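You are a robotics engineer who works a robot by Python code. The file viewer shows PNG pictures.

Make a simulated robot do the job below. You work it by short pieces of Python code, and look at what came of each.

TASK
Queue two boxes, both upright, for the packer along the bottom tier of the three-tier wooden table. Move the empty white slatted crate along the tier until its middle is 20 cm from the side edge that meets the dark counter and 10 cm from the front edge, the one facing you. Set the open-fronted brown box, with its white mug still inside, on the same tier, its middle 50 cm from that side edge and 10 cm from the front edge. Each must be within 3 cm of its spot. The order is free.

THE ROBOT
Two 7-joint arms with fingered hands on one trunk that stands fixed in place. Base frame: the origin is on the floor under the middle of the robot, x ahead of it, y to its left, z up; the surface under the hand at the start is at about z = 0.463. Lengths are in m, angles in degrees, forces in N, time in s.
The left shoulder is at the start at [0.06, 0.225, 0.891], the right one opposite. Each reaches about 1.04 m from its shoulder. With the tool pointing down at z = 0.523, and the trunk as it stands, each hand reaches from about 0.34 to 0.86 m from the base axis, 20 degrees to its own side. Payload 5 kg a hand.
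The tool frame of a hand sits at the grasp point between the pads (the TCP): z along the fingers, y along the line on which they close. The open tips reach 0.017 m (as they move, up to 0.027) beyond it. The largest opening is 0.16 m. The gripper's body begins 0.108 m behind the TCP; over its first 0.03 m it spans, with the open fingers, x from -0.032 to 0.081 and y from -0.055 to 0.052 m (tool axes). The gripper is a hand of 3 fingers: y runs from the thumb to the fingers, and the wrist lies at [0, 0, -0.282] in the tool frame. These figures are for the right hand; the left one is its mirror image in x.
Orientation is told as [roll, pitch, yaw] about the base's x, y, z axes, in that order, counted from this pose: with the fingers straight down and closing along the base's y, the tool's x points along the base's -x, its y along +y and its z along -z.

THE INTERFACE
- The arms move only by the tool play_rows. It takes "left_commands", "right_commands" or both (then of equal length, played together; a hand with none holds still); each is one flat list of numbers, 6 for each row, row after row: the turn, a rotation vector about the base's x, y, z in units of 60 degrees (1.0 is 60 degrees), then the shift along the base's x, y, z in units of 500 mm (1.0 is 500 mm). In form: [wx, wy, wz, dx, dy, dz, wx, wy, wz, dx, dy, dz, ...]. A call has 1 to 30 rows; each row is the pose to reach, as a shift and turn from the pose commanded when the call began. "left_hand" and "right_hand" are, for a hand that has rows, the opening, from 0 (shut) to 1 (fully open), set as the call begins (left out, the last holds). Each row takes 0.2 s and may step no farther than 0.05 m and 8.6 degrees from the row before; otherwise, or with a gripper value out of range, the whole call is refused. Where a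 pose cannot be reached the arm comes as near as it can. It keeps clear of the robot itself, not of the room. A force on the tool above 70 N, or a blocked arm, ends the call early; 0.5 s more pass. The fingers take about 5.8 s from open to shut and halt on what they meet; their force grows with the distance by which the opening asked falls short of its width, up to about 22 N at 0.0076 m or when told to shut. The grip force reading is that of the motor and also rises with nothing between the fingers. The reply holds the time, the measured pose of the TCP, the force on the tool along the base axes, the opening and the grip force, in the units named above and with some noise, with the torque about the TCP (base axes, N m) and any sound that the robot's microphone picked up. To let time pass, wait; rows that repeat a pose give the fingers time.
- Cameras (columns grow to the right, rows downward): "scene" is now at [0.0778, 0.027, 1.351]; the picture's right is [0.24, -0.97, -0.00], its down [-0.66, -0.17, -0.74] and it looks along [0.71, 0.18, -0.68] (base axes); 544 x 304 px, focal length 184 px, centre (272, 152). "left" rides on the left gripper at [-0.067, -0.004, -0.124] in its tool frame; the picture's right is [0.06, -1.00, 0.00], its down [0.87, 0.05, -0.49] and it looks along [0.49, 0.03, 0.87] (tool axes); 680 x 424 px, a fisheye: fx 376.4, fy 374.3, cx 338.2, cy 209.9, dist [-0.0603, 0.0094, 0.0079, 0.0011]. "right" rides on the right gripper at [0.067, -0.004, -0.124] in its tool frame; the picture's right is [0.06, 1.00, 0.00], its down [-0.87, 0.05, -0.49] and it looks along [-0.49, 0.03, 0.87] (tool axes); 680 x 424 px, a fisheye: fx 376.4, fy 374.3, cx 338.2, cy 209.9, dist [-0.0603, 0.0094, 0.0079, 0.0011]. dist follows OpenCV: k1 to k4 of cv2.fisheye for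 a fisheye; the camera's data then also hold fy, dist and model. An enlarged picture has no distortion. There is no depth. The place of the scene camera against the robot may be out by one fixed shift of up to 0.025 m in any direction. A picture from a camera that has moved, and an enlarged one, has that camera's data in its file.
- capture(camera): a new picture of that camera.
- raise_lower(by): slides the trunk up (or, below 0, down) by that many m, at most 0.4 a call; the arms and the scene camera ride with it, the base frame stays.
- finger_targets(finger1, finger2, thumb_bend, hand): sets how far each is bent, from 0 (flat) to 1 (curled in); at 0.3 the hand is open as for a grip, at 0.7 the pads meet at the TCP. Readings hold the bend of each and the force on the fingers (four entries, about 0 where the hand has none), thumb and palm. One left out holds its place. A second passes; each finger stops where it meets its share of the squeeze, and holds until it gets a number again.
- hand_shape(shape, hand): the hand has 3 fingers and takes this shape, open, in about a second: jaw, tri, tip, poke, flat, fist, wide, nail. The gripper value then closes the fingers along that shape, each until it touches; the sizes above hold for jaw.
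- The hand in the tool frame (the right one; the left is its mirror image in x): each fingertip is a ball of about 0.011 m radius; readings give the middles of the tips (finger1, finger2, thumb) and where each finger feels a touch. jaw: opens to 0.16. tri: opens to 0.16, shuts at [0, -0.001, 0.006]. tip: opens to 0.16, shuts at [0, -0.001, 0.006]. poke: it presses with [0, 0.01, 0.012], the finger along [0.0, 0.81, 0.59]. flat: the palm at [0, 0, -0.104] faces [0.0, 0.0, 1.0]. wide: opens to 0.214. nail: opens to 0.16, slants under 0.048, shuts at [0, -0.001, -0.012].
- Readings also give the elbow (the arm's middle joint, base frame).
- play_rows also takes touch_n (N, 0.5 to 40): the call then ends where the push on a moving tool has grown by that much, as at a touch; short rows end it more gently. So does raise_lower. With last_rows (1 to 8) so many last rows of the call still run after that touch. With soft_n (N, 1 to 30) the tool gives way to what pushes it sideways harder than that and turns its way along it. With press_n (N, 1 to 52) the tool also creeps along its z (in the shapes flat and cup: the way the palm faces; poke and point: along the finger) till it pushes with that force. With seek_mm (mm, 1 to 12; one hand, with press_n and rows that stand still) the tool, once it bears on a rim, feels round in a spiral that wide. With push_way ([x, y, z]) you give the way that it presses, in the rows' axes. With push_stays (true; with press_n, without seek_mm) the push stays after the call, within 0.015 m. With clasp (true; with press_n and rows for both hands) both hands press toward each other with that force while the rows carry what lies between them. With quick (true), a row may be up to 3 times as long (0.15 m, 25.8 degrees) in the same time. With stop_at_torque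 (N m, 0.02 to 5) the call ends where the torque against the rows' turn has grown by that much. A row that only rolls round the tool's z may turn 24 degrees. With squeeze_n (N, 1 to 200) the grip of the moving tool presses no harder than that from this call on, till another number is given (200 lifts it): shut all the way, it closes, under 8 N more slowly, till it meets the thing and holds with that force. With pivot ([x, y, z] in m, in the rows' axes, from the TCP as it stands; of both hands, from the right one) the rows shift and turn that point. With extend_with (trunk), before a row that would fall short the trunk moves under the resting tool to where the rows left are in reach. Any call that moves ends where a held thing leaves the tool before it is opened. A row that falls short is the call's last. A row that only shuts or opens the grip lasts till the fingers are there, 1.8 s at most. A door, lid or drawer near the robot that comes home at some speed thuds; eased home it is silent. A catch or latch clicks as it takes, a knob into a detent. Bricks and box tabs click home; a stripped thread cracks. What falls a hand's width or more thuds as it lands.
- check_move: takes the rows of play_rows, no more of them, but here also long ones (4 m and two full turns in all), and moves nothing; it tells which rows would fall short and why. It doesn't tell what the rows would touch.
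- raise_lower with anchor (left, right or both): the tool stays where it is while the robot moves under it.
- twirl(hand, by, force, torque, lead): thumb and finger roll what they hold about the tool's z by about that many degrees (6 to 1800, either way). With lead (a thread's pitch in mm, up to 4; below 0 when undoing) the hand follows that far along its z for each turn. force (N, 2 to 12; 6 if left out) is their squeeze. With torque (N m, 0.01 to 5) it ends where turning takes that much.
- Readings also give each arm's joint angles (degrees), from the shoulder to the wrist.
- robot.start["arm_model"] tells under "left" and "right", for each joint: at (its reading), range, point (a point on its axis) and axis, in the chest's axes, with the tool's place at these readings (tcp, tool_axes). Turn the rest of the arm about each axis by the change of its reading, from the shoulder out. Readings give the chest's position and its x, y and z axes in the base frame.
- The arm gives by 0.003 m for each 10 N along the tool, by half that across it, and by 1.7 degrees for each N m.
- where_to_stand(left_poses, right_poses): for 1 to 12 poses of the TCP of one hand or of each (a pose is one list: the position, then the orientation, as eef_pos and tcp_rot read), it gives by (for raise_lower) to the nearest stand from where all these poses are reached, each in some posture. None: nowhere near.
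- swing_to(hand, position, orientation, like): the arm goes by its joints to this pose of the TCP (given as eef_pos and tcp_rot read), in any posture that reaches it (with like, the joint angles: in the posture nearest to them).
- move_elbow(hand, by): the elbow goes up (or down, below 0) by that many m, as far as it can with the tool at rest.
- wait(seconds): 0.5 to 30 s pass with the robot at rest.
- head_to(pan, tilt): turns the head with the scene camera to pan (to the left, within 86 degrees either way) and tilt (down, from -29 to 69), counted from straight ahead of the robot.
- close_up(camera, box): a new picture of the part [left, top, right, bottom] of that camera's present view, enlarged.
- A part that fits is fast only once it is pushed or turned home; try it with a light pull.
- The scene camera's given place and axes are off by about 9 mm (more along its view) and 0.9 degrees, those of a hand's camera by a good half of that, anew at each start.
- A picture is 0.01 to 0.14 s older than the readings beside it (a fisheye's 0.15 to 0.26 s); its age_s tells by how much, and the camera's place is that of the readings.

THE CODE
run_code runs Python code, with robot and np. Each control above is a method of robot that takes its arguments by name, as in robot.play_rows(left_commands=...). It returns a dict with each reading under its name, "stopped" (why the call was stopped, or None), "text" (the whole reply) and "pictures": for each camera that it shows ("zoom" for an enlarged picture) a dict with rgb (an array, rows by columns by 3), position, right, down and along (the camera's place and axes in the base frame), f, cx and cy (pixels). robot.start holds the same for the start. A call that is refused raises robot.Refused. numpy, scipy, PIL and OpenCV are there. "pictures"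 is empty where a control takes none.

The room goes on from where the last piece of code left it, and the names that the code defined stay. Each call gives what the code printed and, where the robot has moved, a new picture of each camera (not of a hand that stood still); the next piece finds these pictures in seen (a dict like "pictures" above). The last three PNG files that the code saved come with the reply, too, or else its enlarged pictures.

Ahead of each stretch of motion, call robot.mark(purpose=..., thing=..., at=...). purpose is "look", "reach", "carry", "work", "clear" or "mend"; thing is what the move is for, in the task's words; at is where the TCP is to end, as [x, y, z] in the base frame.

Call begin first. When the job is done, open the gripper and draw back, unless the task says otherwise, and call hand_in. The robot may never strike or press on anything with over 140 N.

Request:
begin()

```text
The code runs in /workdir/runs/start0.
clock: 0.0
left_eef_pos: [0.6184, 0.0072, 1.0674]
left_tcp_rot: [0.0, -0.1, -0.1]
left_ft_force: [-0.1, 0.7, -0.4]
left_torque: [-0.02, 0.01, -0.03]
left_width: 0.1601
left_grasp_force: 0.1
left_shape: jaw
left_bend: [0.3, 0.3, 0.3]
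left_finger forces: [0.1, 0.0, 0.1, 0.0, 0.0, 0.1]
left_fingertips: [[-0.0149, 0.0913, 0.0059], [0.0152, 0.0905, 0.0059], [0.0003, -0.0907, 0.0042]]
left_joint angles: [-38.1, 50.5, -22.4, 25.8, -63.7, 150.5, 49.5]
left_elbow: [0.3293, 0.1209, 1.1731]
right_eef_pos: [0.4915, -0.5638, 1.0143]
right_tcp_rot: [0.1, 0.1, 0.0]
right_ft_force: [-0.2, 0.1, 0.4]
right_torque: [-0.01, 0.01, -0.02]
right_width: 0.1598
right_grasp_force: 0.0
right_shape: jaw
right_bend: [0.3, 0.3, 0.3]
right_finger forces: [0.1, 0.0, 0.1, 0.0, 0.0, 0.0]
right_fingertips: [[0.0156, 0.0904, 0.007], [-0.0149, 0.0904, 0.0069], [0.0004, -0.0915, 0.0051]]
right_joint angles: [25.4, 13.4, 3.8, 63.8, -58.4, 116.4, -153.6]
right_elbow: [0.1788, -0.4071, 1.2316]
trunk travel left (down, up): [-0.279, 0.311]
chest position: [0.0003, -0.0002, 0.892]
chest axes: [[1.0, 0.0, -0.0001], [0.0, 1.0, 0.0001], [0.0001, -0.0001, 1.0]]
head pan, tilt: [14.1, 42.6]
at 0 s; pictures: scene, right, left
```

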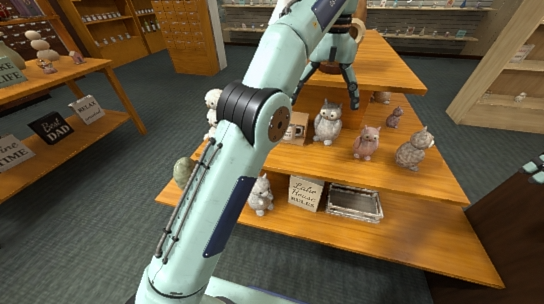

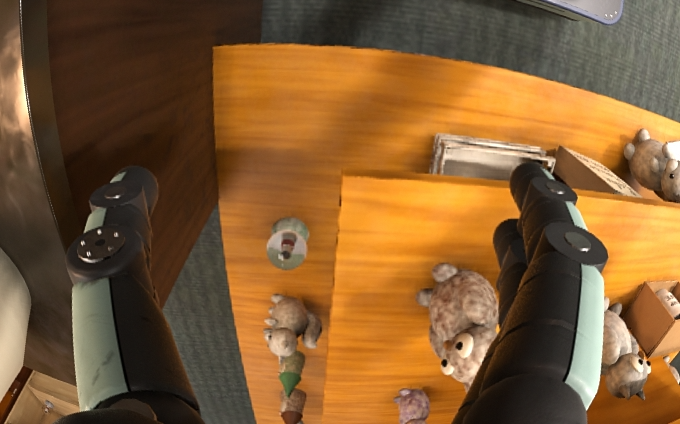

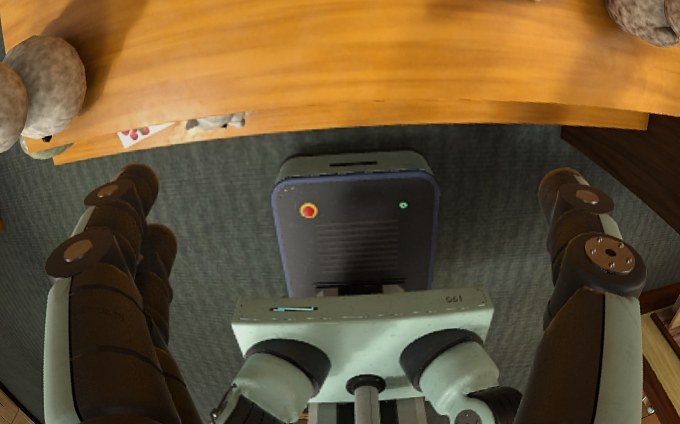

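```python
import json, cv2
from PIL import Image
S=robot.start
print(S.keys())
for k,p in S['pictures'].items():
    print(k,{a:(b if a!='rgb' else b.shape) for a,b in p.items()})
print(S['arm_model'])
def save(p,name,scale=1):
    im=Image.fromarray(p['rgb'] if isinstance(p,dict) else p)
    if scale!=1: im=im.resize((int(im.width*scale),int(im.height*scale)),Image.LANCZOS)
    im.save(name)
z1=robot.close_up(camera='scene',box=[240,80,460,240])['pictures']['zoom']
print({a:(b if a!='rgb' else b.shape) for a,b in z1.items()})
save(z1,'z1.png')
save(S['pictures']['scene'],'s0.png',2.5)
save(S['pictures']['right'],'r0.png',2)
```

```text
dict_keys(['stopped', 'text', 'clock', 'left_eef_pos', 'left_tcp_rot', 'left_ft_force', 'left_torque', 'left_width', 'left_grasp_force', 'left_shape', 'left_bend', 'left_finger forces', 'left_fingertips', 'left_joint angles', 'left_elbow', 'right_eef_pos', 'right_tcp_rot', 'right_ft_force', 'right_torque', 'right_width', 'right_grasp_force', 'right_shape', 'right_bend', 'right_finger forces', 'right_fingertips', 'right_joint angles', 'right_elbow', 'trunk travel left (down, up)', 'chest position', 'chest axes', 'head pan, tilt', 'pictures', 'arm_model'])
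scene {'position': array([0.0778, 0.027 , 1.351 ]), 'right': array([ 2.442e-01, -9.697e-01, -2.000e-04]), 'down': array([-0.656 , -0.1651, -0.7365]), 'along': array([ 0.7142,  0.18  , -0.6764]), 'f': 183.8, 'cx': 272.0, 'cy': 152.0, 'age_s': 0.075, 'rgb': (304, 544, 3)}
right {'position': array([ 0.4244, -0.5685,  1.1401]), 'right': array([-6.160e-02,  9.981e-01,  2.000e-04]), 'down': array([0.8681, 0.0535, 0.4935]), 'along': array([ 0.4925,  0.0306, -0.8697]), 'f': 376.4, 'cx': 338.2, 'cy': 209.9, 'fy': 374.3, 'dist': array([-0.0603,  0.0094,  0.0079,  0.0011]), 'model': 'fisheye', 'age_s': 0.231, 'rgb': (424, 680, 3)}
left {'position': array([0.6826, 0.0015, 1.1917]), 'right': array([-0.0632, -0.998 ,  0.0013]), 'down': array([-0.8689,  0.0557,  0.492 ]), 'along': array([-0.4911,  0.0299, -0.8706]), 'f': 376.4, 'cx': 338.2, 'cy': 209.9, 'fy': 374.3, 'dist': array([-0.0603,  0.0094,  0.0079,  0.0011]), 'model': 'fisheye', 'age_s': 0.204, 'rgb': (424, 680, 3)}
{'left': {'at': [-38.11, 50.48, -22.38, 25.77, -63.74, 150.47, 49.52], 'range': [[-129.0, 129.0], [-84.0, 118.0], [-147.0, 147.0], [2.0, 147.0], [-164.0, 164.0], [-164.0, 164.0], [-172.0, 172.0]], 'point': [[0.0599, 0.1664, -0.1604], [0.0599, 0.2249, 0.0001], [0.133, 0.1974, 0.0918], [0.3308, 0.1211, 0.2805], [0.4128, 0.0896, 0.3618], [0.617, 0.0083, 0.4587], [0.6171, 0.0082, 0.3887]], 'axis': [[-0.0001, 0.343, 0.9393], [0.6173, 0.7391, -0.2698], [-0.6069, 0.229, -0.7611], [0.3802, 0.9246, -0.025], [-0.85, 0.3386, -0.4036], [-0.5627, 0.6592, 0.4989], [-0.0011, 0.0011, 1.0]], 'slides': [False, False, False, False, False, False, False], 'tcp': [0.6173, 0.008, 0.177], 'tool_axes': [[-1.0, -0.0001, -0.0011], [-0.0001, 1.0, -0.001], [0.0011, -0.0011, -1.0]]}, 'right': {'at': [25.37, 13.39, 3.82, 63.85, -58.43, 116.41, -153.64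], 'range': [[-129.0, 129.0], [-84.0, 118.0], [-147.0, 147.0], [2.0, 147.0], [-164.0, 164.0], [-164.0, 164.0], [-172.0, 172.0]], 'point': [[0.0599, -0.1662, -0.1603], [0.0599, -0.2247, 0.0001], [0.0851, -0.2761, 0.1061], [0.1792, -0.406, 0.3403], [0.2733, -0.4637, 0.3863], [0.4908, -0.5639, 0.4064], [0.4908, -0.5639, 0.3364]], 'axis': [[0.0001, 0.3428, -0.9394], [0.4285, 0.8488, 0.3097], [0.2092, -0.4267, 0.8799], [0.369, 0.8677, 0.333], [0.9051, -0.417, 0.0836], [0.776, 0.3845, -0.5001], [0.0002, -0.0001, -1.0]], 'slides': [False, False, False, False, False, False, False], 'tcp': [0.4908, -0.5639, 0.1247], 'tool_axes': [[-1.0, 0.0, -0.0002], [0.0, 1.0, -0.0001], [0.0002, -0.0001, -1.0]]}}
{'position': array([0.0778, 0.027 , 1.351 ]), 'right': array([ 2.442e-01, -9.697e-01, -2.000e-04]), 'down': array([-0.656 , -0.1651, -0.7365]), 'along': array([ 0.7142,  0.18  , -0.6764]), 'f': 349.2, 'cx': 123.8, 'cy': 136.8, 'age_s': 0.075, 'rgb': (304, 544, 3)}
at 0 s; pictures: z1.png, s0.png, r0.png
```

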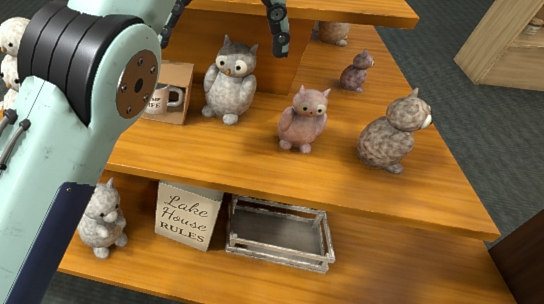

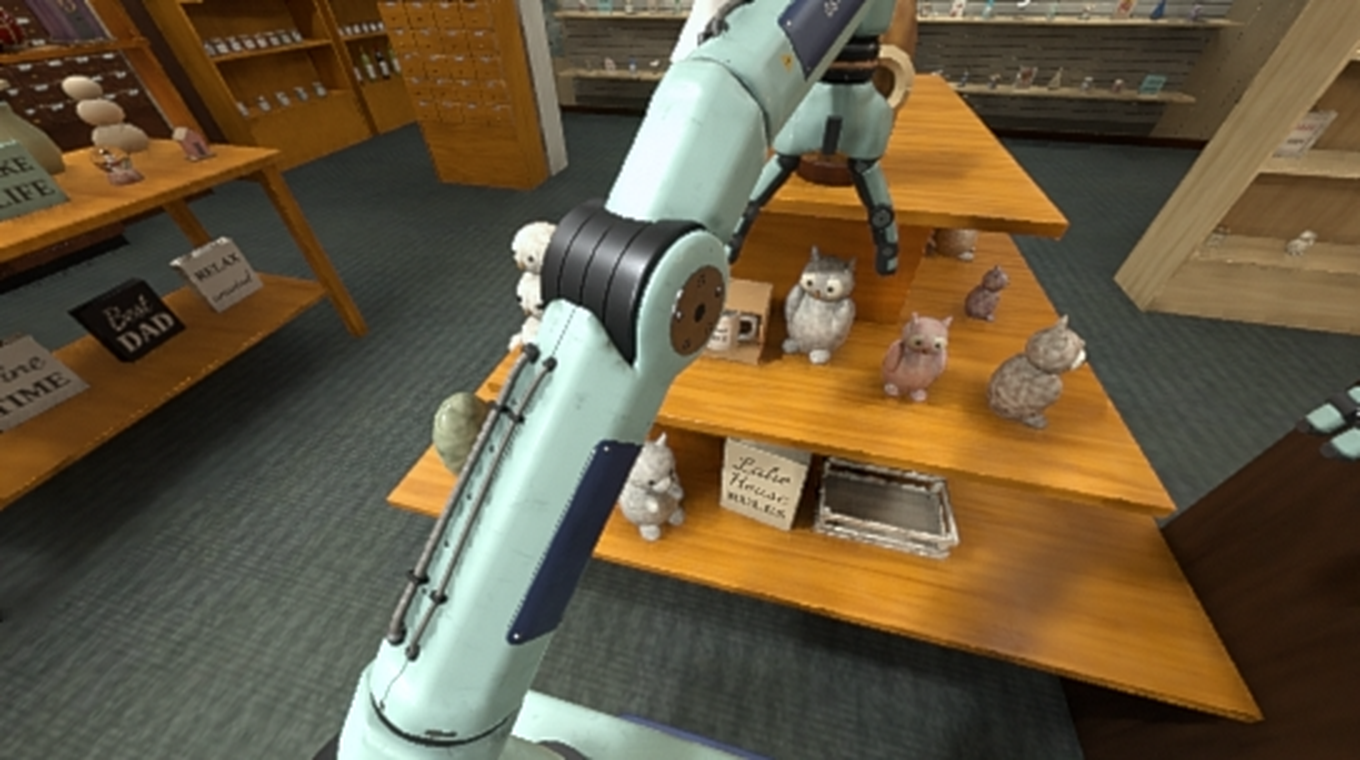

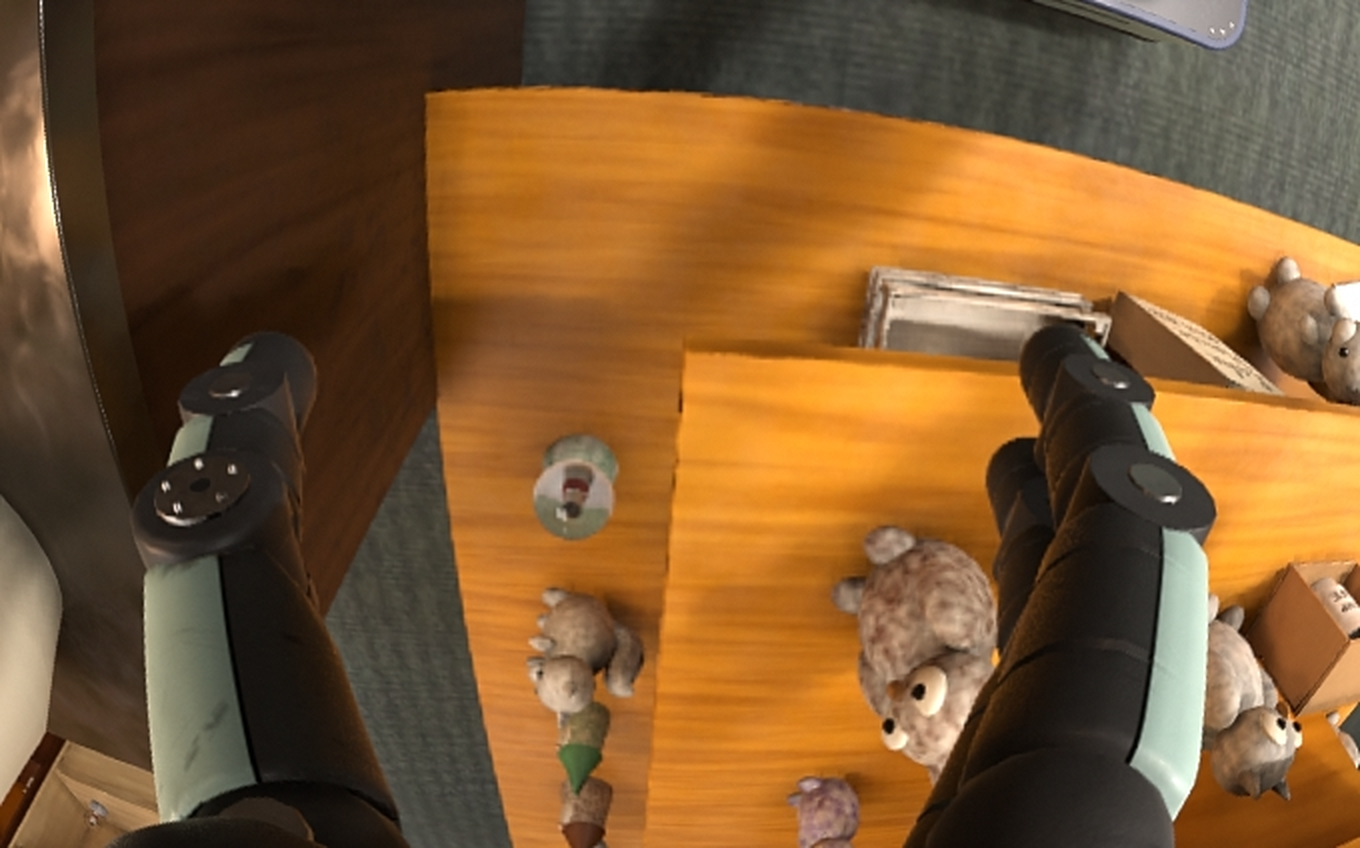

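```python
np.set_printoptions(precision=4,suppress=True,linewidth=160)
def ray(p,u,v):
    fy=p.get('fy',p['f'])
    if p.get('model')=='fisheye':
        x=(u-p['cx'])/p['f']; y=(v-p['cy'])/fy
        td=np.hypot(x,y); k=p['dist']; t=td
        for i in range(30):
            t=td/(1+k[0]*t**2+k[1]*t**4+k[2]*t**6+k[3]*t**8)
        s=np.sin(t)/max(td,1e-9)
        d=p['right']*x*s+p['down']*y*s+p['along']*np.cos(t)
    else:
        d=p['right']*(u-p['cx'])/p['f']+p['down']*(v-p['cy'])/fy+p['along']
    return np.array(p['position']),d/np.linalg.norm(d)
def proj(p,X):
    d=np.array(X)-p['position']
    x,y,z=d@p['right'],d@p['down'],d@p['along']
    fy=p.get('fy',p['f'])
    if p.get('model')=='fisheye':
        r=np.hypot(x,y); t=np.arctan2(r,z);k=p['dist']
        td=t*(1+k[0]*t**2+k[1]*t**4+k[2]*t**6+k[3]*t**8)
        return np.array([p['cx']+p['f']*td*x/r,p['cy']+fy*td*y/r])
    return np.array([p['cx']+p['f']*x/z,p['cy']+fy*y/z])
def hit(p,u,v,z,ax=2):
    o,d=ray(p,u,v); return o+d*(z-o[ax])/d[ax]
def tri(*obs):
    A=np.zeros((3,3));b=np.zeros(3);rs=[]
    for p,u,v in obs:
        o,d=ray(p,u,v);M=np.eye(3)-np.outer(d,d);A+=M;b+=M@o;rs.append((o,M))
    X=np.linalg.solve(A,b)
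    return X,[round(float(np.linalg.norm(M@(X-o))),4) for o,M in rs]
s0,r0,l0=[S['pictures'][k] for k in('scene','right','left')]
print('bottom corner',tri((s0,1262/2.5,717/2.5),(r0,426/2,94/2)))
print('mid corner',tri((s0,1174/2.5,508/2.5),(r0,685/2,351/2)))
print(hit(s0,1262/2.5,717/2.5,.463),hit(r0,213,47,.463),hit(s0,388/2.5,497/2.5,.463),hit(l0,648,128,.463),hit(l0,54,163,.463))
def cu(cam,box,name=None,scale=2):
    z=robot.close_up(camera=cam,box=box)['pictures']['zoom']
    if name: save(z,name,scale)
    return z
zb=cu('scene',[260,95,350,155],'zb.png')
zc=cu('scene',[310,175,400,228],'zc.png')
zr=cu('right',[560,250,680,400],'zr.png')
```

```text
bottom corner (array([ 0.4664, -0.7896,  0.4956]), [0.009, 0.009])
mid corner (array([ 0.5842, -0.5538,  0.7872]), [0.001, 0.001])
[ 0.4736 -0.8263  0.463 ] [ 0.4765 -0.7957  0.463 ] [0.4808 0.8023 0.463 ] [ 0.4739 -0.8282  0.463 ] [0.4652 0.7778 0.463 ]
at 0 s; pictures: zb.png, zc.png, zr.png
```

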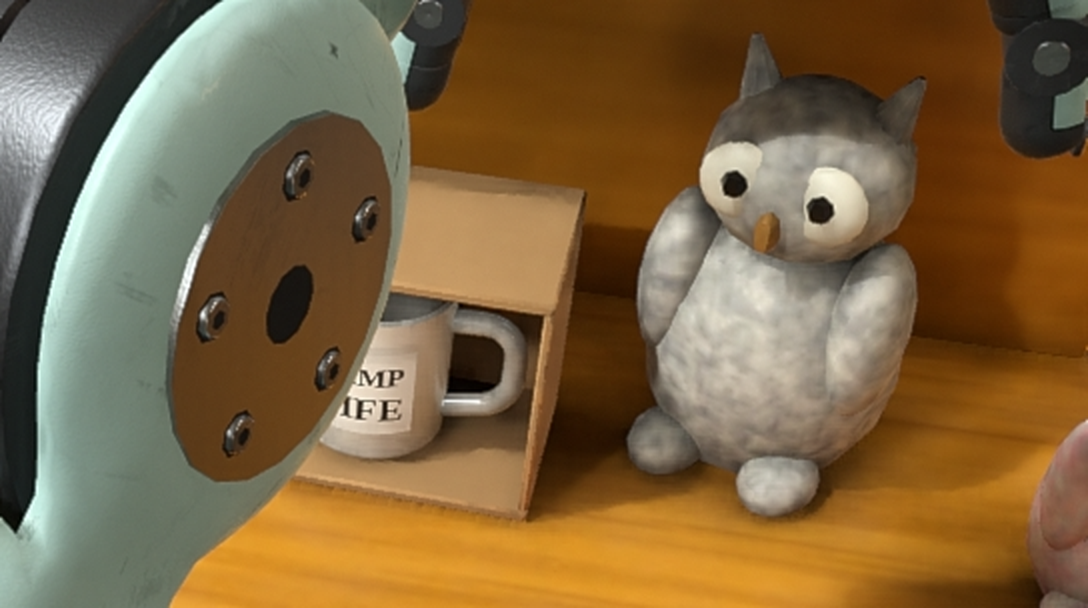

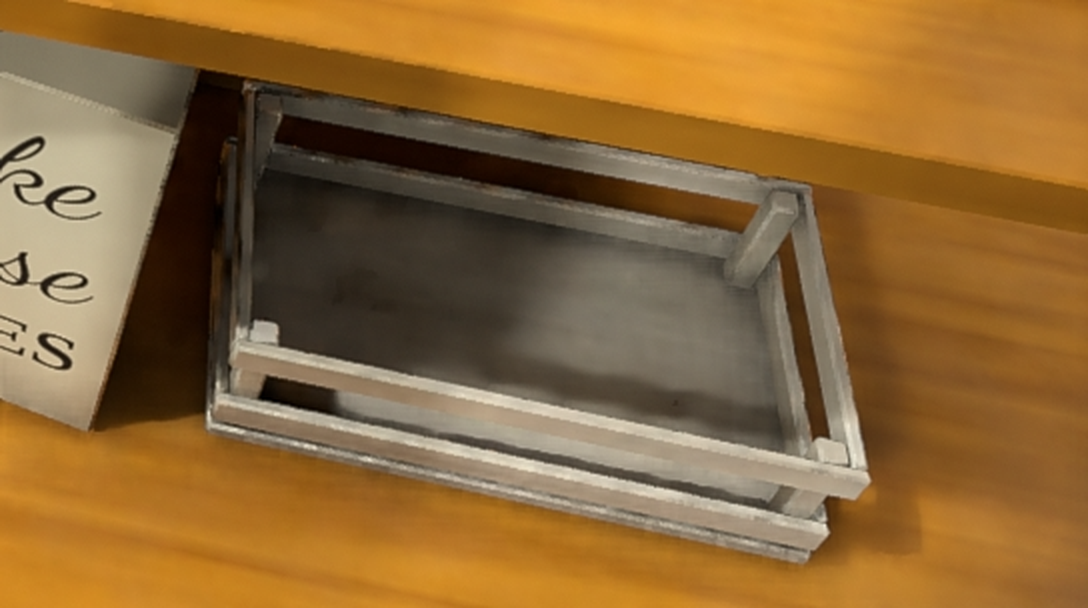

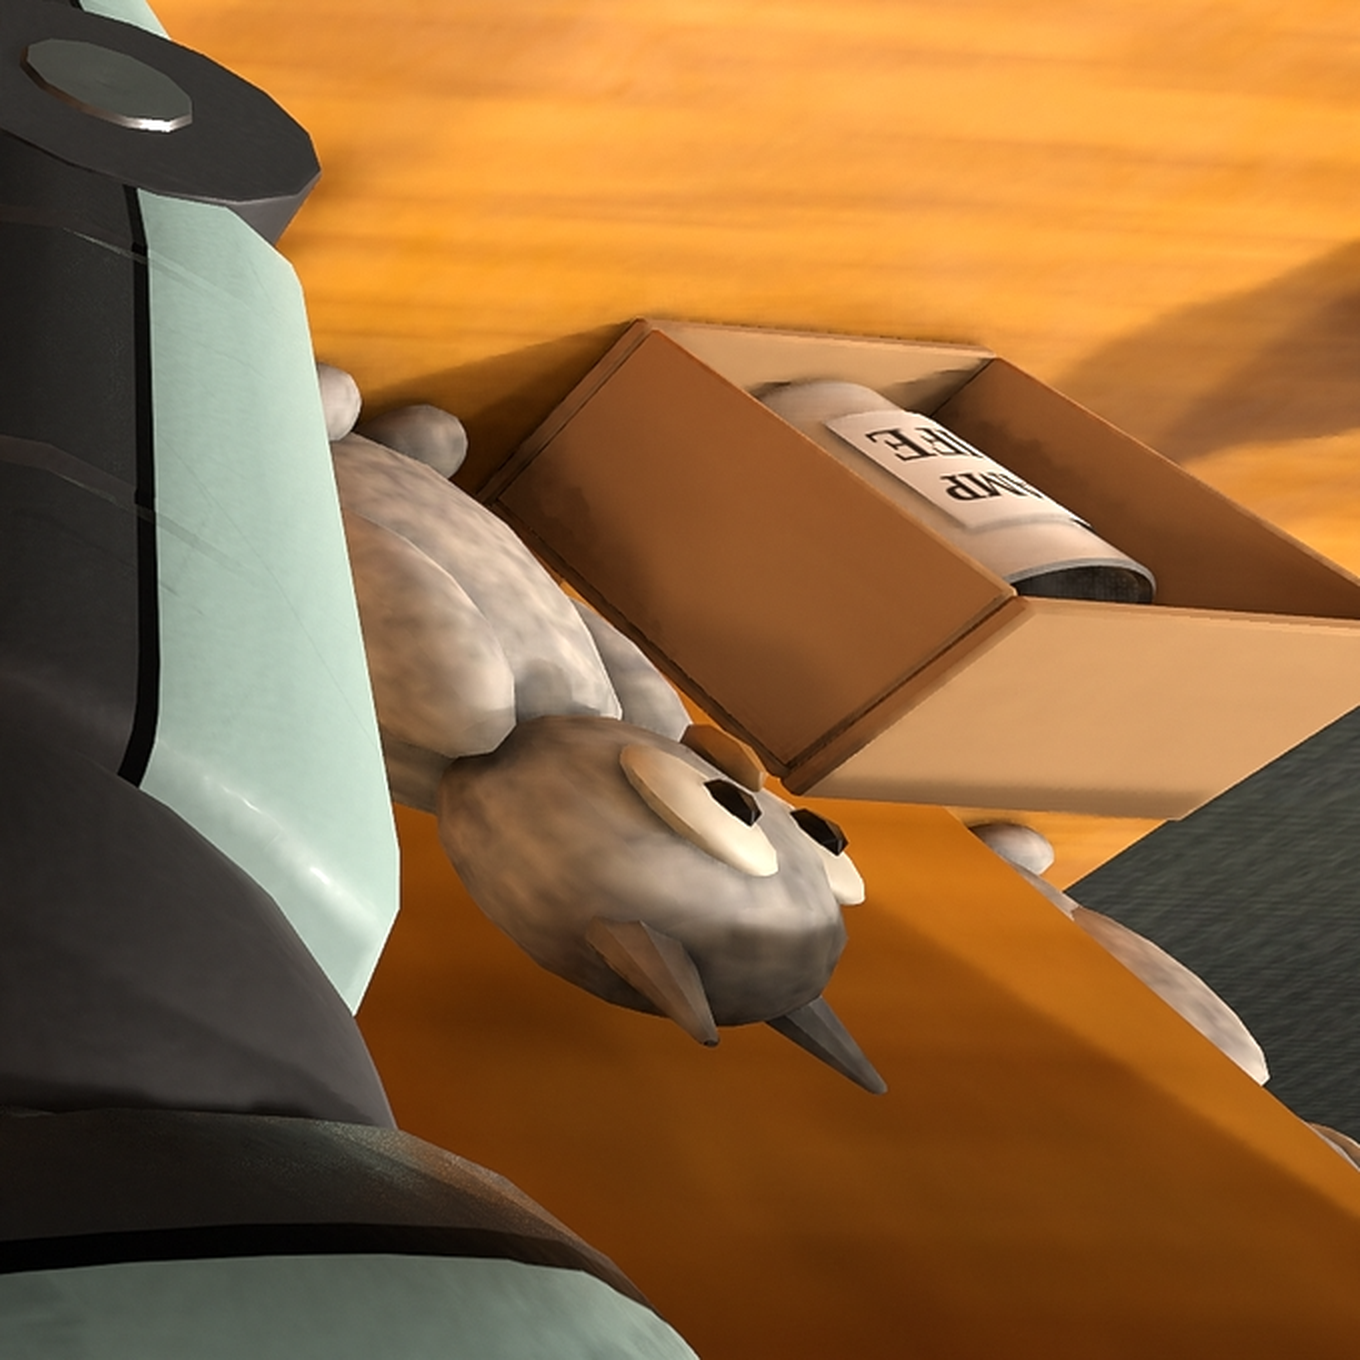

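```python
for z in (zb,zc,zr): print({a:(b if a!='rgb' else b.shape) for a,b in z.items()})
print('box fr bottom',tri((zb,527/2,519/2),(zr,640/2,319/2)))
print('box fr top',tri((zb,555/2,309/2),(zr,1030/2,604/2)))
print('box br top',tri((zb,586/2,190/2),(zr,797/2,795/2)))
save(l0,'l0.png',2)
zl1=cu('left',[560,70,680,170],'zl1.png',1.5)
zl2=cu('left',[10,90,140,190],'zl2.png',1.5)
```

```text
{'position': array([0.0778, 0.027 , 1.351 ]), 'right': array([ 0.2442, -0.9697, -0.0002]), 'down': array([-0.656 , -0.1651, -0.7365]), 'along': array([ 0.7142,  0.18  , -0.6764]), 'f': 931.1, 'cx': 104.8, 'cy': 288.8, 'age_s': 0.075, 'rgb': (304, 544, 3)}
{'position': array([0.0778, 0.027 , 1.351 ]), 'right': array([ 0.2442, -0.9697, -0.0002]), 'down': array([-0.656 , -0.1651, -0.7365]), 'along': array([ 0.7142,  0.18  , -0.6764]), 'f': 1054.1, 'cx': -204.1, 'cy': -131.9, 'age_s': 0.075, 'rgb': (304, 544, 3)}
{'position': array([ 0.4244, -0.5685,  1.1401]), 'right': array([-0.0616,  0.9981,  0.0002]), 'down': array([0.8681, 0.0535, 0.4935]), 'along': array([ 0.4925,  0.0306, -0.8697]), 'f': 699.8, 'cx': -482.9, 'cy': -29.2, 'age_s': 0.231, 'rgb': (680, 680, 3)}
box fr bottom (array([0.7651, 0.0441, 0.7657]), [0.0055, 0.0055])
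box fr top (array([0.767 , 0.0461, 0.8821]), [0.0073, 0.0073])
box br top (array([0.8657, 0.0431, 0.8838]), [0.008, 0.008])
at 0 s; pictures: l0.png, zl1.png, zl2.png
```

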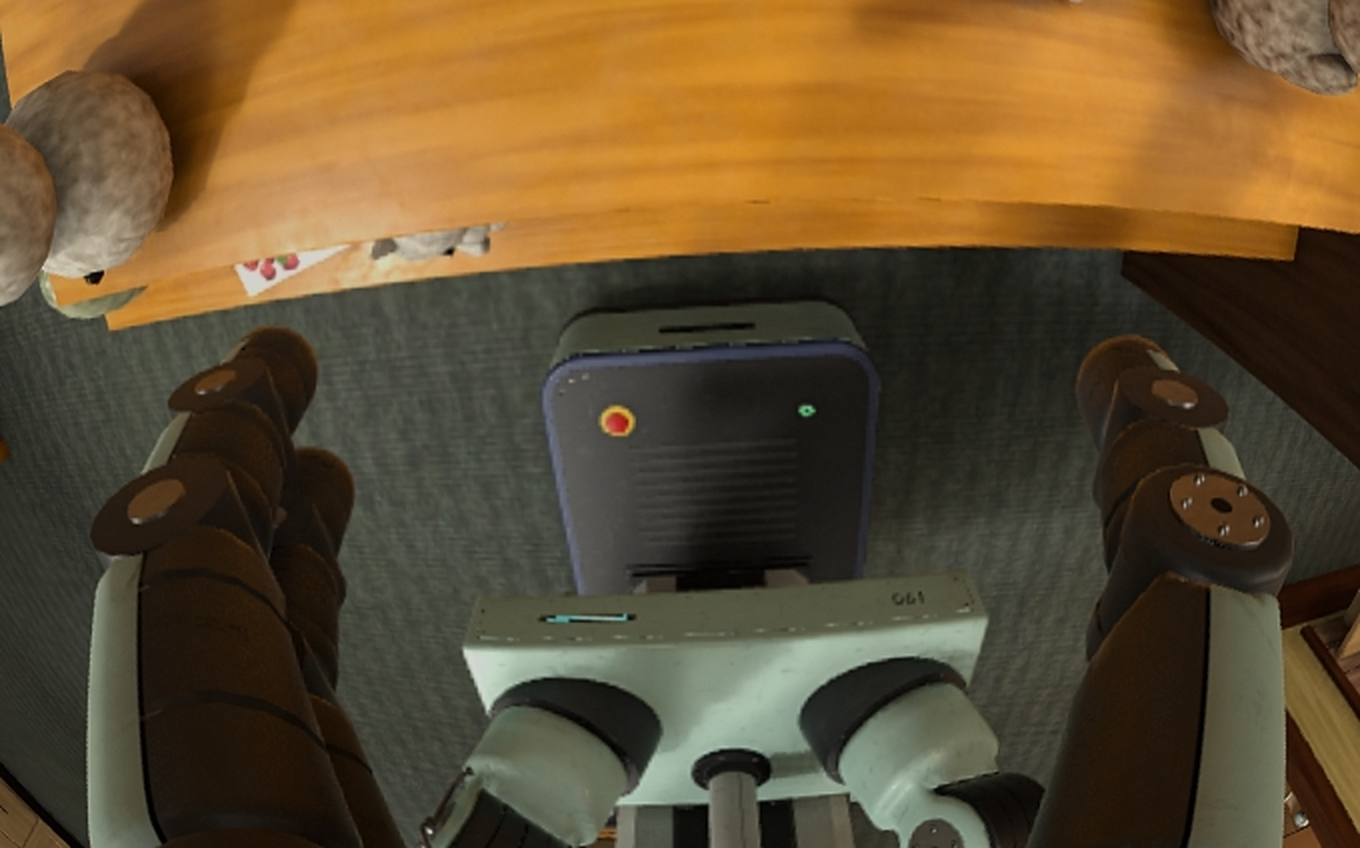

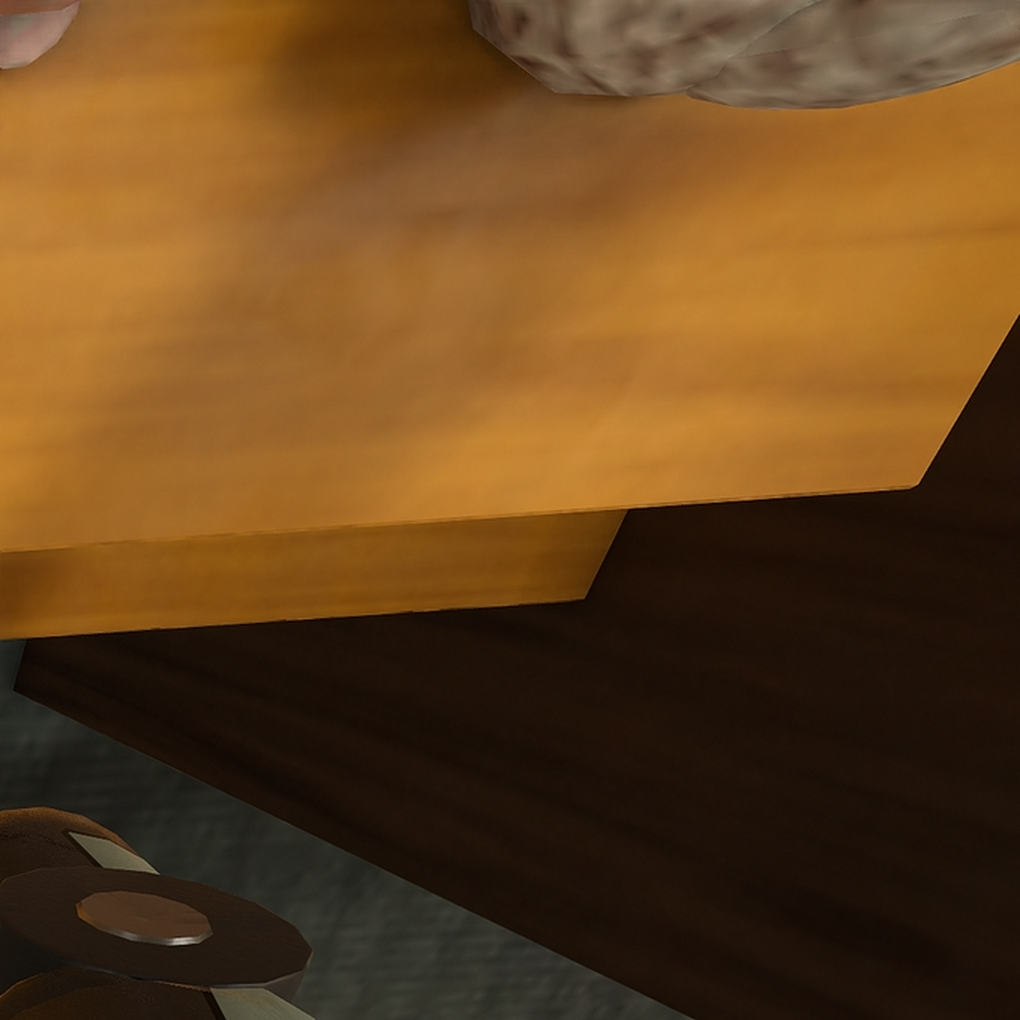

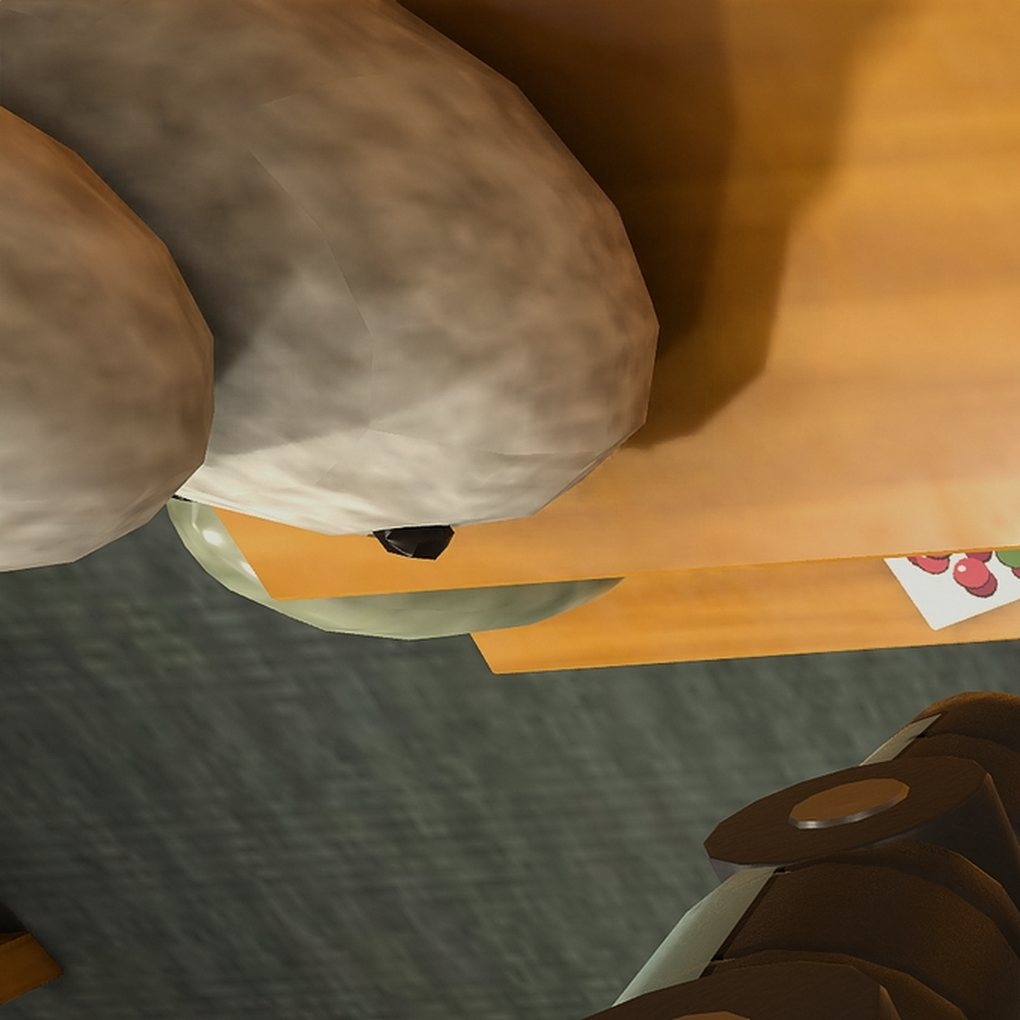

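```python
zs1=cu('scene',[440,185,540,300],None)
zs1a=cu('scene',[425,178,515,228],None)
zs1b=cu('scene',[450,254,540,304],None)
zs2=cu('scene',[130,160,220,210],None)
zs3=cu('scene',[350,65,440,115],None)
save(np.vstack([np.hstack([zs1a['rgb'],zs1b['rgb']]),np.hstack([zs2['rgb'],zs3['rgb']])]),'zs.png',1.5)
zr1=cu('right',[190,20,370,200],'zr1.png',1.5)
zr2=cu('right',[415,90,585,230],'zr2.png',1.5)
```

```text
at 0 s; pictures: zs.png, zr1.png, zr2.png
```

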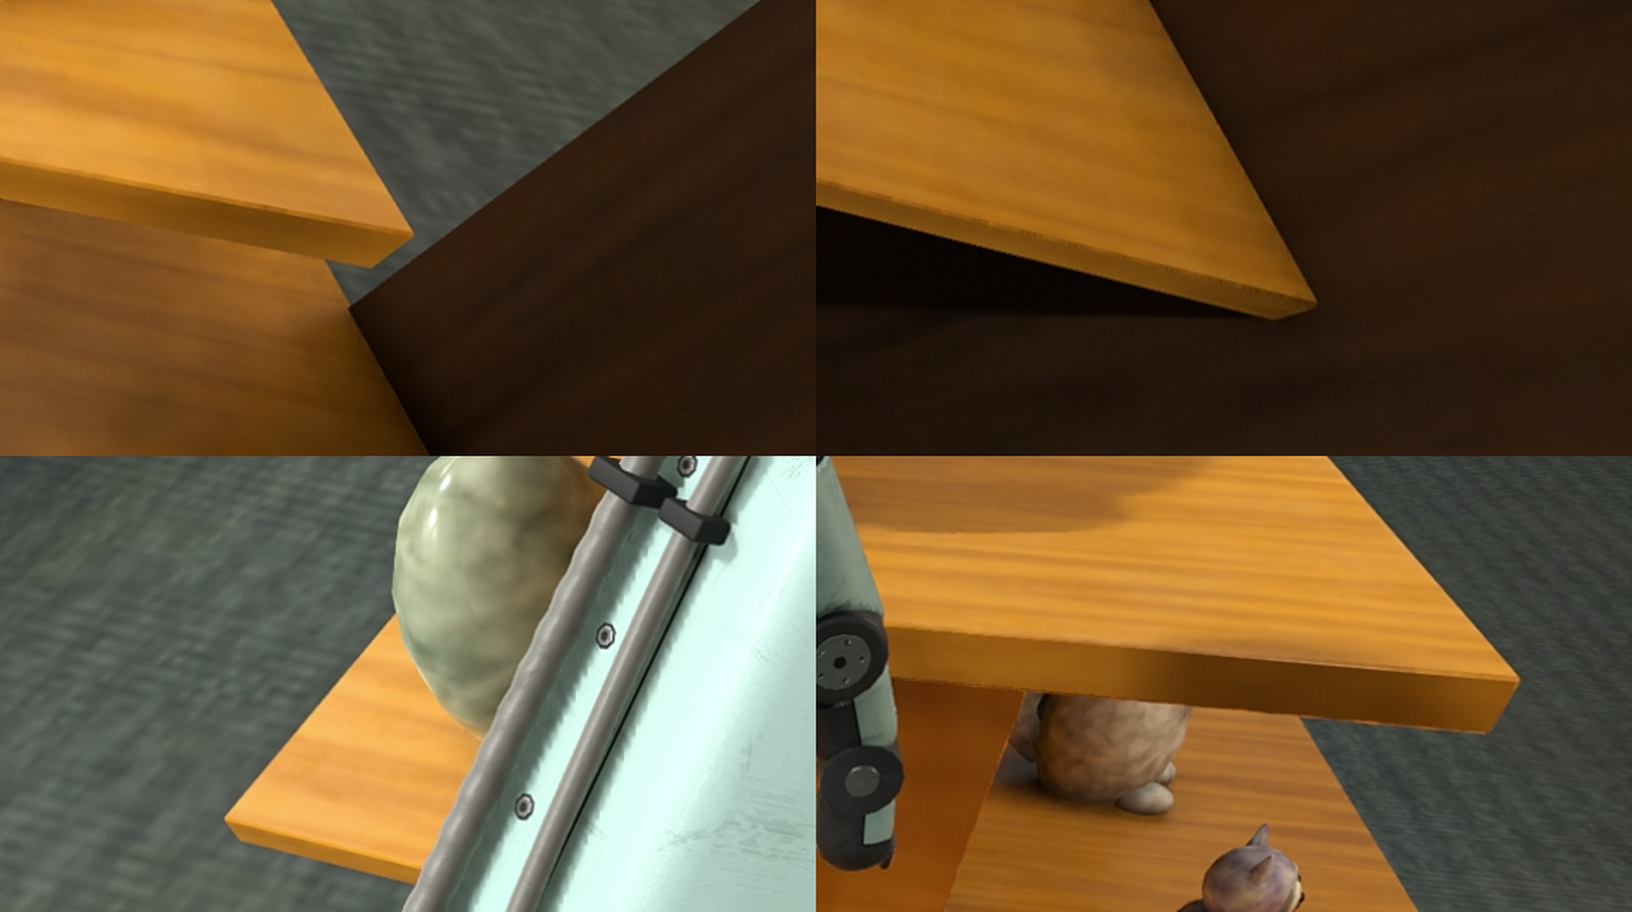

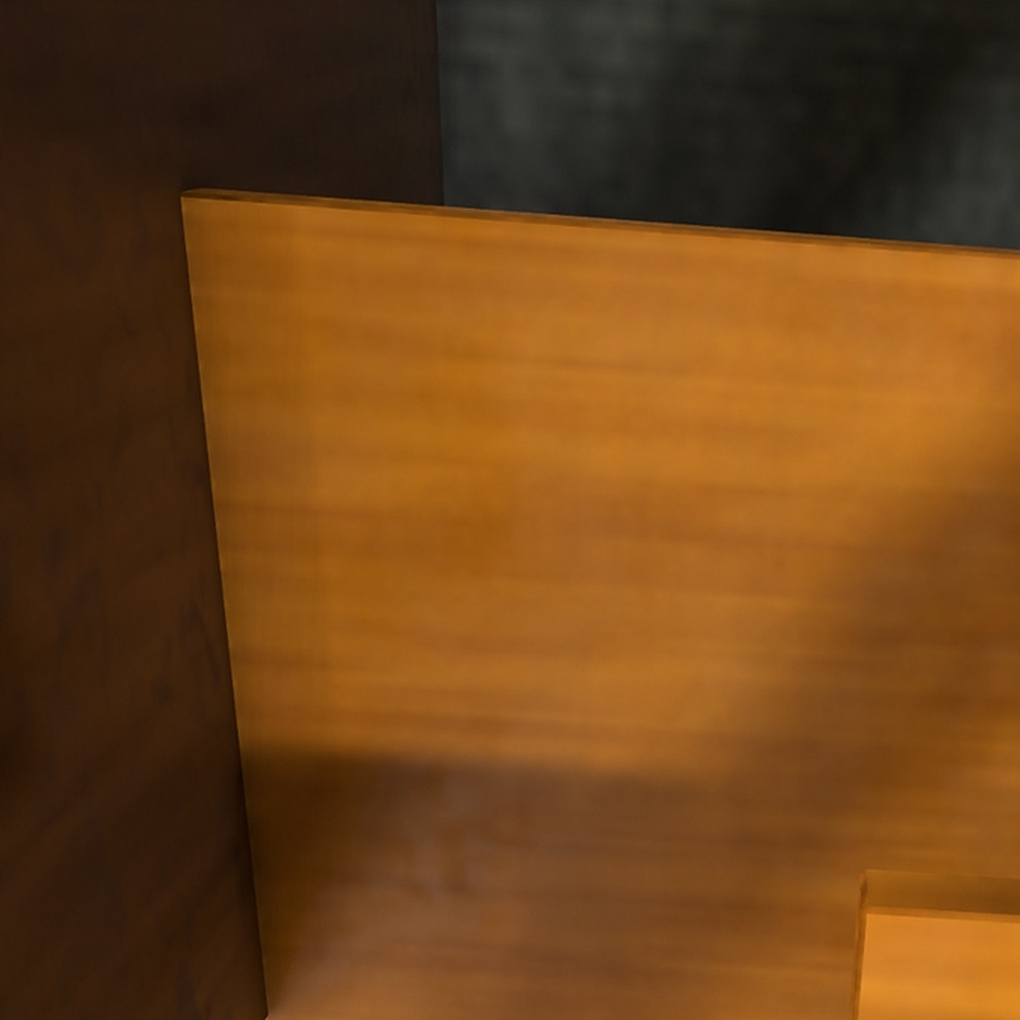

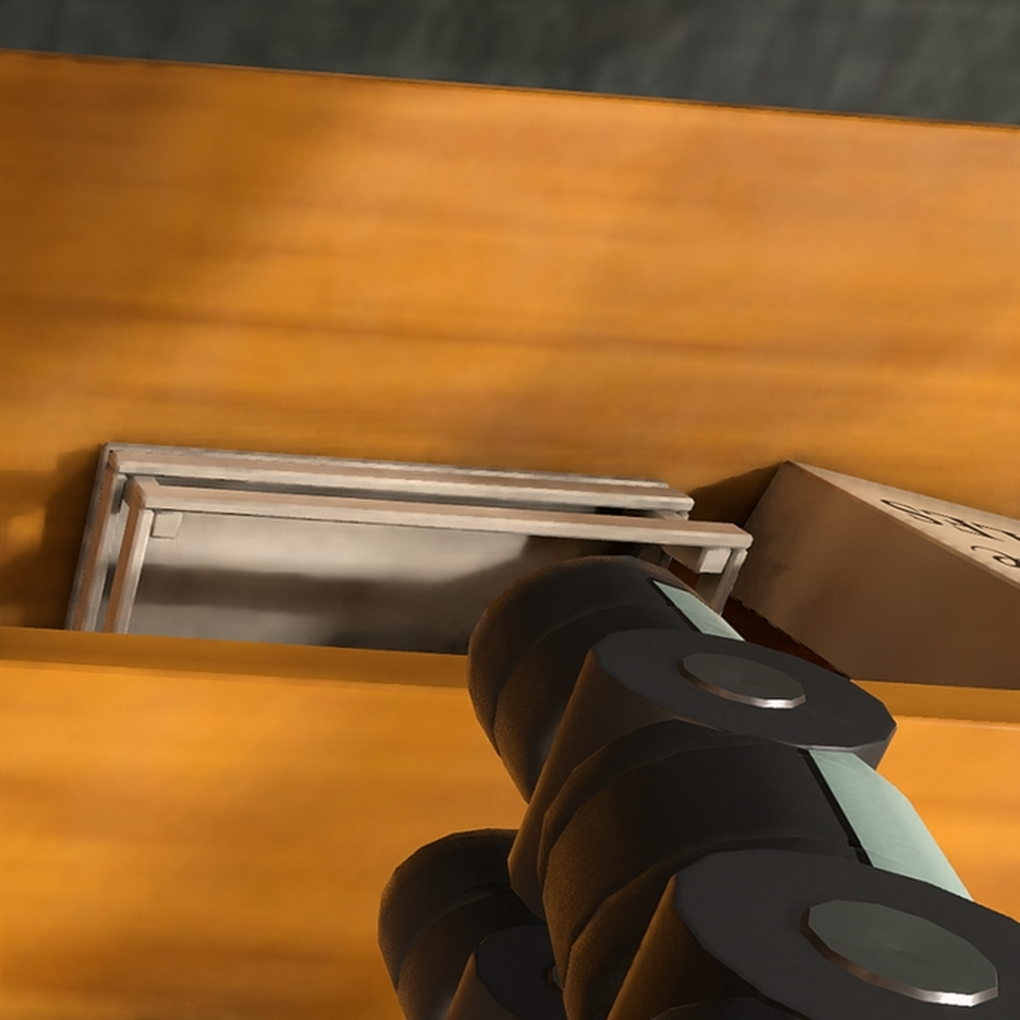

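```python
from scipy.spatial.transform import Rotation as Rot, Slerp
from scipy.optimize import least_squares
def corr(p,e):
    M=np.column_stack([p['right'],p['down'],p['along']])
    M2=M@Rot.from_rotvec(e[:3]).as_matrix()
    q=dict(p);q['right'],q['down'],q['along']=M2.T
    q['position']=np.array(p['position'])+M@e[3:6]
    return q
OBS=[]
def ob(n,c,p,u,v,s=1): OBS.append((n,c,p,u/s,v/s))
ob('A','scene',zs1b,1317-816,301,1.5);ob('A','right',zr1,181,197,1.5);ob('A','left',zl1,585,599,1.5)
ob('B','scene',zs2,225,819-456,1.5);ob('B','left',zl2,495,674,1.5)
ob('C','scene',zs1a,413,233,1.5);ob('C','right',zr1,862,910,1.5);ob('C','left',zl1,919,486,1.5)
ob('D','left',zl2,273,600,1.5)
ob('cFRt','scene',zc,870,477,2);ob('cFRt','right',zr2,143,496,1.5)
ob('cFLt','scene',zc,236,345,2);ob('cFLt','right',zr2,752,537,1.5)
ob('cFRb','scene',zc,806,562,2);ob('cFRb','right',zr2,106,442,1.5)
ob('cFLb','scene',zc,207,430,2);ob('cFLb','right',zr2,665,481,1.5)
ob('sign','scene',zc,91,431,2);ob('sign','right',zr2,787,460,1.5)
ob('bFRb','scene',zb,527,519,2);ob('bFRb','right',zr,640,319,2)
ob('bFRt','scene',zb,555,309,2);ob('bFRt','right',zr,1030,604,2)
ob('bBRt','scene',zb,586,190,2);ob('bBRt','right',zr,797,795,2)
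CI={'scene':0,'right':1,'left':2}
def cons0(P):
    r=[(P['A'][2]-.463)/.004]
    for n in('B','cFRb','cFLb','sign'): r.append((P[n][2]-P['A'][2])/.001)
    for n in('D','bFRb'): r.append((P[n][2]-P['C'][2])/.001)
    r.append((P['cFRt'][2]-P['cFLt'][2])/.001); r.append((P['bFRt'][2]-P['bBRt'][2])/.001)
    r+=list((P['bFRt'][:2]-P['bFRb'][:2])/.001)
    return r
def BA(cons):
    names=sorted({o[0] for o in OBS})
    x0=[np.zeros(18)]
    for n in names:
        oo=[(o[2],o[3],o[4]) for o in OBS if o[0]==n]
        x0.append(tri(*oo)[0] if len(oo)>1 else hit(*oo[0],.76))
    x0=np.concatenate(x0)
    def f(x):
        E=x[:18].reshape(3,6);P=dict(zip(names,x[18:].reshape(-1,3)))
        r=[]
        for n,c,p,u,v in OBS:
            o,d=ray(corr(p,E[CI[c]]),u,v);w=P[n]-o;w/=np.linalg.norm(w)
            r+=list(np.cross(d,w)/.0012)
        r+=list(E[0,:3]/np.radians(.7))+list(E[0,3:]/.014)
        for i in(1,2): r+=list(E[i,:3]/np.radians(.45))+list(E[i,3:]/.004)
        return np.array(r+cons(P))
    s=least_squares(f,x0,x_scale=.01)
    cov=np.linalg.pinv(s.jac.T@s.jac);sd=np.sqrt(np.diag(cov))
    E=s.x[:18].reshape(3,6);P=dict(zip(names,s.x[18:].reshape(-1,3)))
    print('cost',s.cost)
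    for i in range(3): print(np.degrees(E[i,:3]),E[i,3:])
    for i,n in enumerate(names): print(n,P[n],sd[18+3*i:21+3*i])
    print([(o[0],o[1][0],round(float(np.linalg.norm(s.fun[3*i:3*i+3])),1)) for i,o in enumerate(OBS)])
    return E,P
E,P=BA(cons0)
sc=lambda p:corr(p,E[0]); rc=lambda p:corr(p,E[1]); lc=lambda p:corr(p,E[2])
zt=P['cFRt'][2]
print('crate back',hit(sc(zc),810/2,184/2,zt),hit(sc(zc),247/2,82/2,zt))
print('mid thickness',hit(sc(zs1a),372/1.5,267/1.5,P['C'][0],0))
```

```text
cost 7.969809855561447
[ 0.1067 -0.6405  0.0253] [0.0081 0.0131 0.0168]
[ 0.0349  0.2331 -0.3075] [-0.001  -0.0012 -0.0061]
[ 0.1022 -0.6234 -0.1092] [-0.0021 -0.0052  0.0022]
A [ 0.4728 -0.7965  0.4645] [0.0048 0.0055 0.0037]
B [0.466  0.7885 0.4646] [0.0066 0.0099 0.0038]
C [ 0.5921 -0.5524  0.7648] [0.0037 0.0039 0.0027]
D [0.5871 0.5222 0.7648] [0.005  0.0076 0.0029]
bBRt [0.8542 0.0456 0.8814] [0.0049 0.006  0.0027]
bFRb [0.7549 0.0474 0.7648] [0.0044 0.0058 0.0028]
bFRt [0.755  0.0475 0.8812] [0.0043 0.0058 0.0027]
cFLb [ 0.6206 -0.1165  0.4646] [0.0046 0.0051 0.0038]
cFLt [ 0.6218 -0.1167  0.5313] [0.0044 0.005  0.0037]
cFRb [ 0.6202 -0.3643  0.4647] [0.0045 0.0045 0.0038]
cFRt [ 0.6218 -0.3652  0.5315] [0.0043 0.0044 0.0037]
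sign [ 0.6076 -0.0667  0.4644] [0.0046 0.0053 0.0038]
[('A', 's', 0.4), ('A', 'r', 0.3), ('A', 'l', 0.6), ('B', 's', 0.1), ('B', 'l', 0.1), ('C', 's', 0.6), ('C', 'r', 0.4), ('C', 'l', 0.5), ('D', 'l', 0.0), ('cFRt', 's', 1.0), ('cFRt', 'r', 0.6), ('cFLt', 's', 0.3), ('cFLt', 'r', 0.3), ('cFRb', 's', 0.3), ('cFRb', 'r', 0.2), ('cFLb', 's', 0.5), ('cFLb', 'r', 0.4), ('sign', 's', 0.6), ('sign', 'r', 0.5), ('bFRb', 's', 0.2), ('bFRb', 'r', 0.1), ('bFRt', 's', 0.4), ('bFRt', 'r', 0.4), ('bBRt', 's', 0.4), ('bBRt', 'r', 0.2)]
crate back [ 0.7697 -0.3647  0.5315] [ 0.7667 -0.1166  0.5315]
mid thickness [ 0.5921 -0.5531  0.7403]
at 0 s; pictures: none, as the robot has not moved
```

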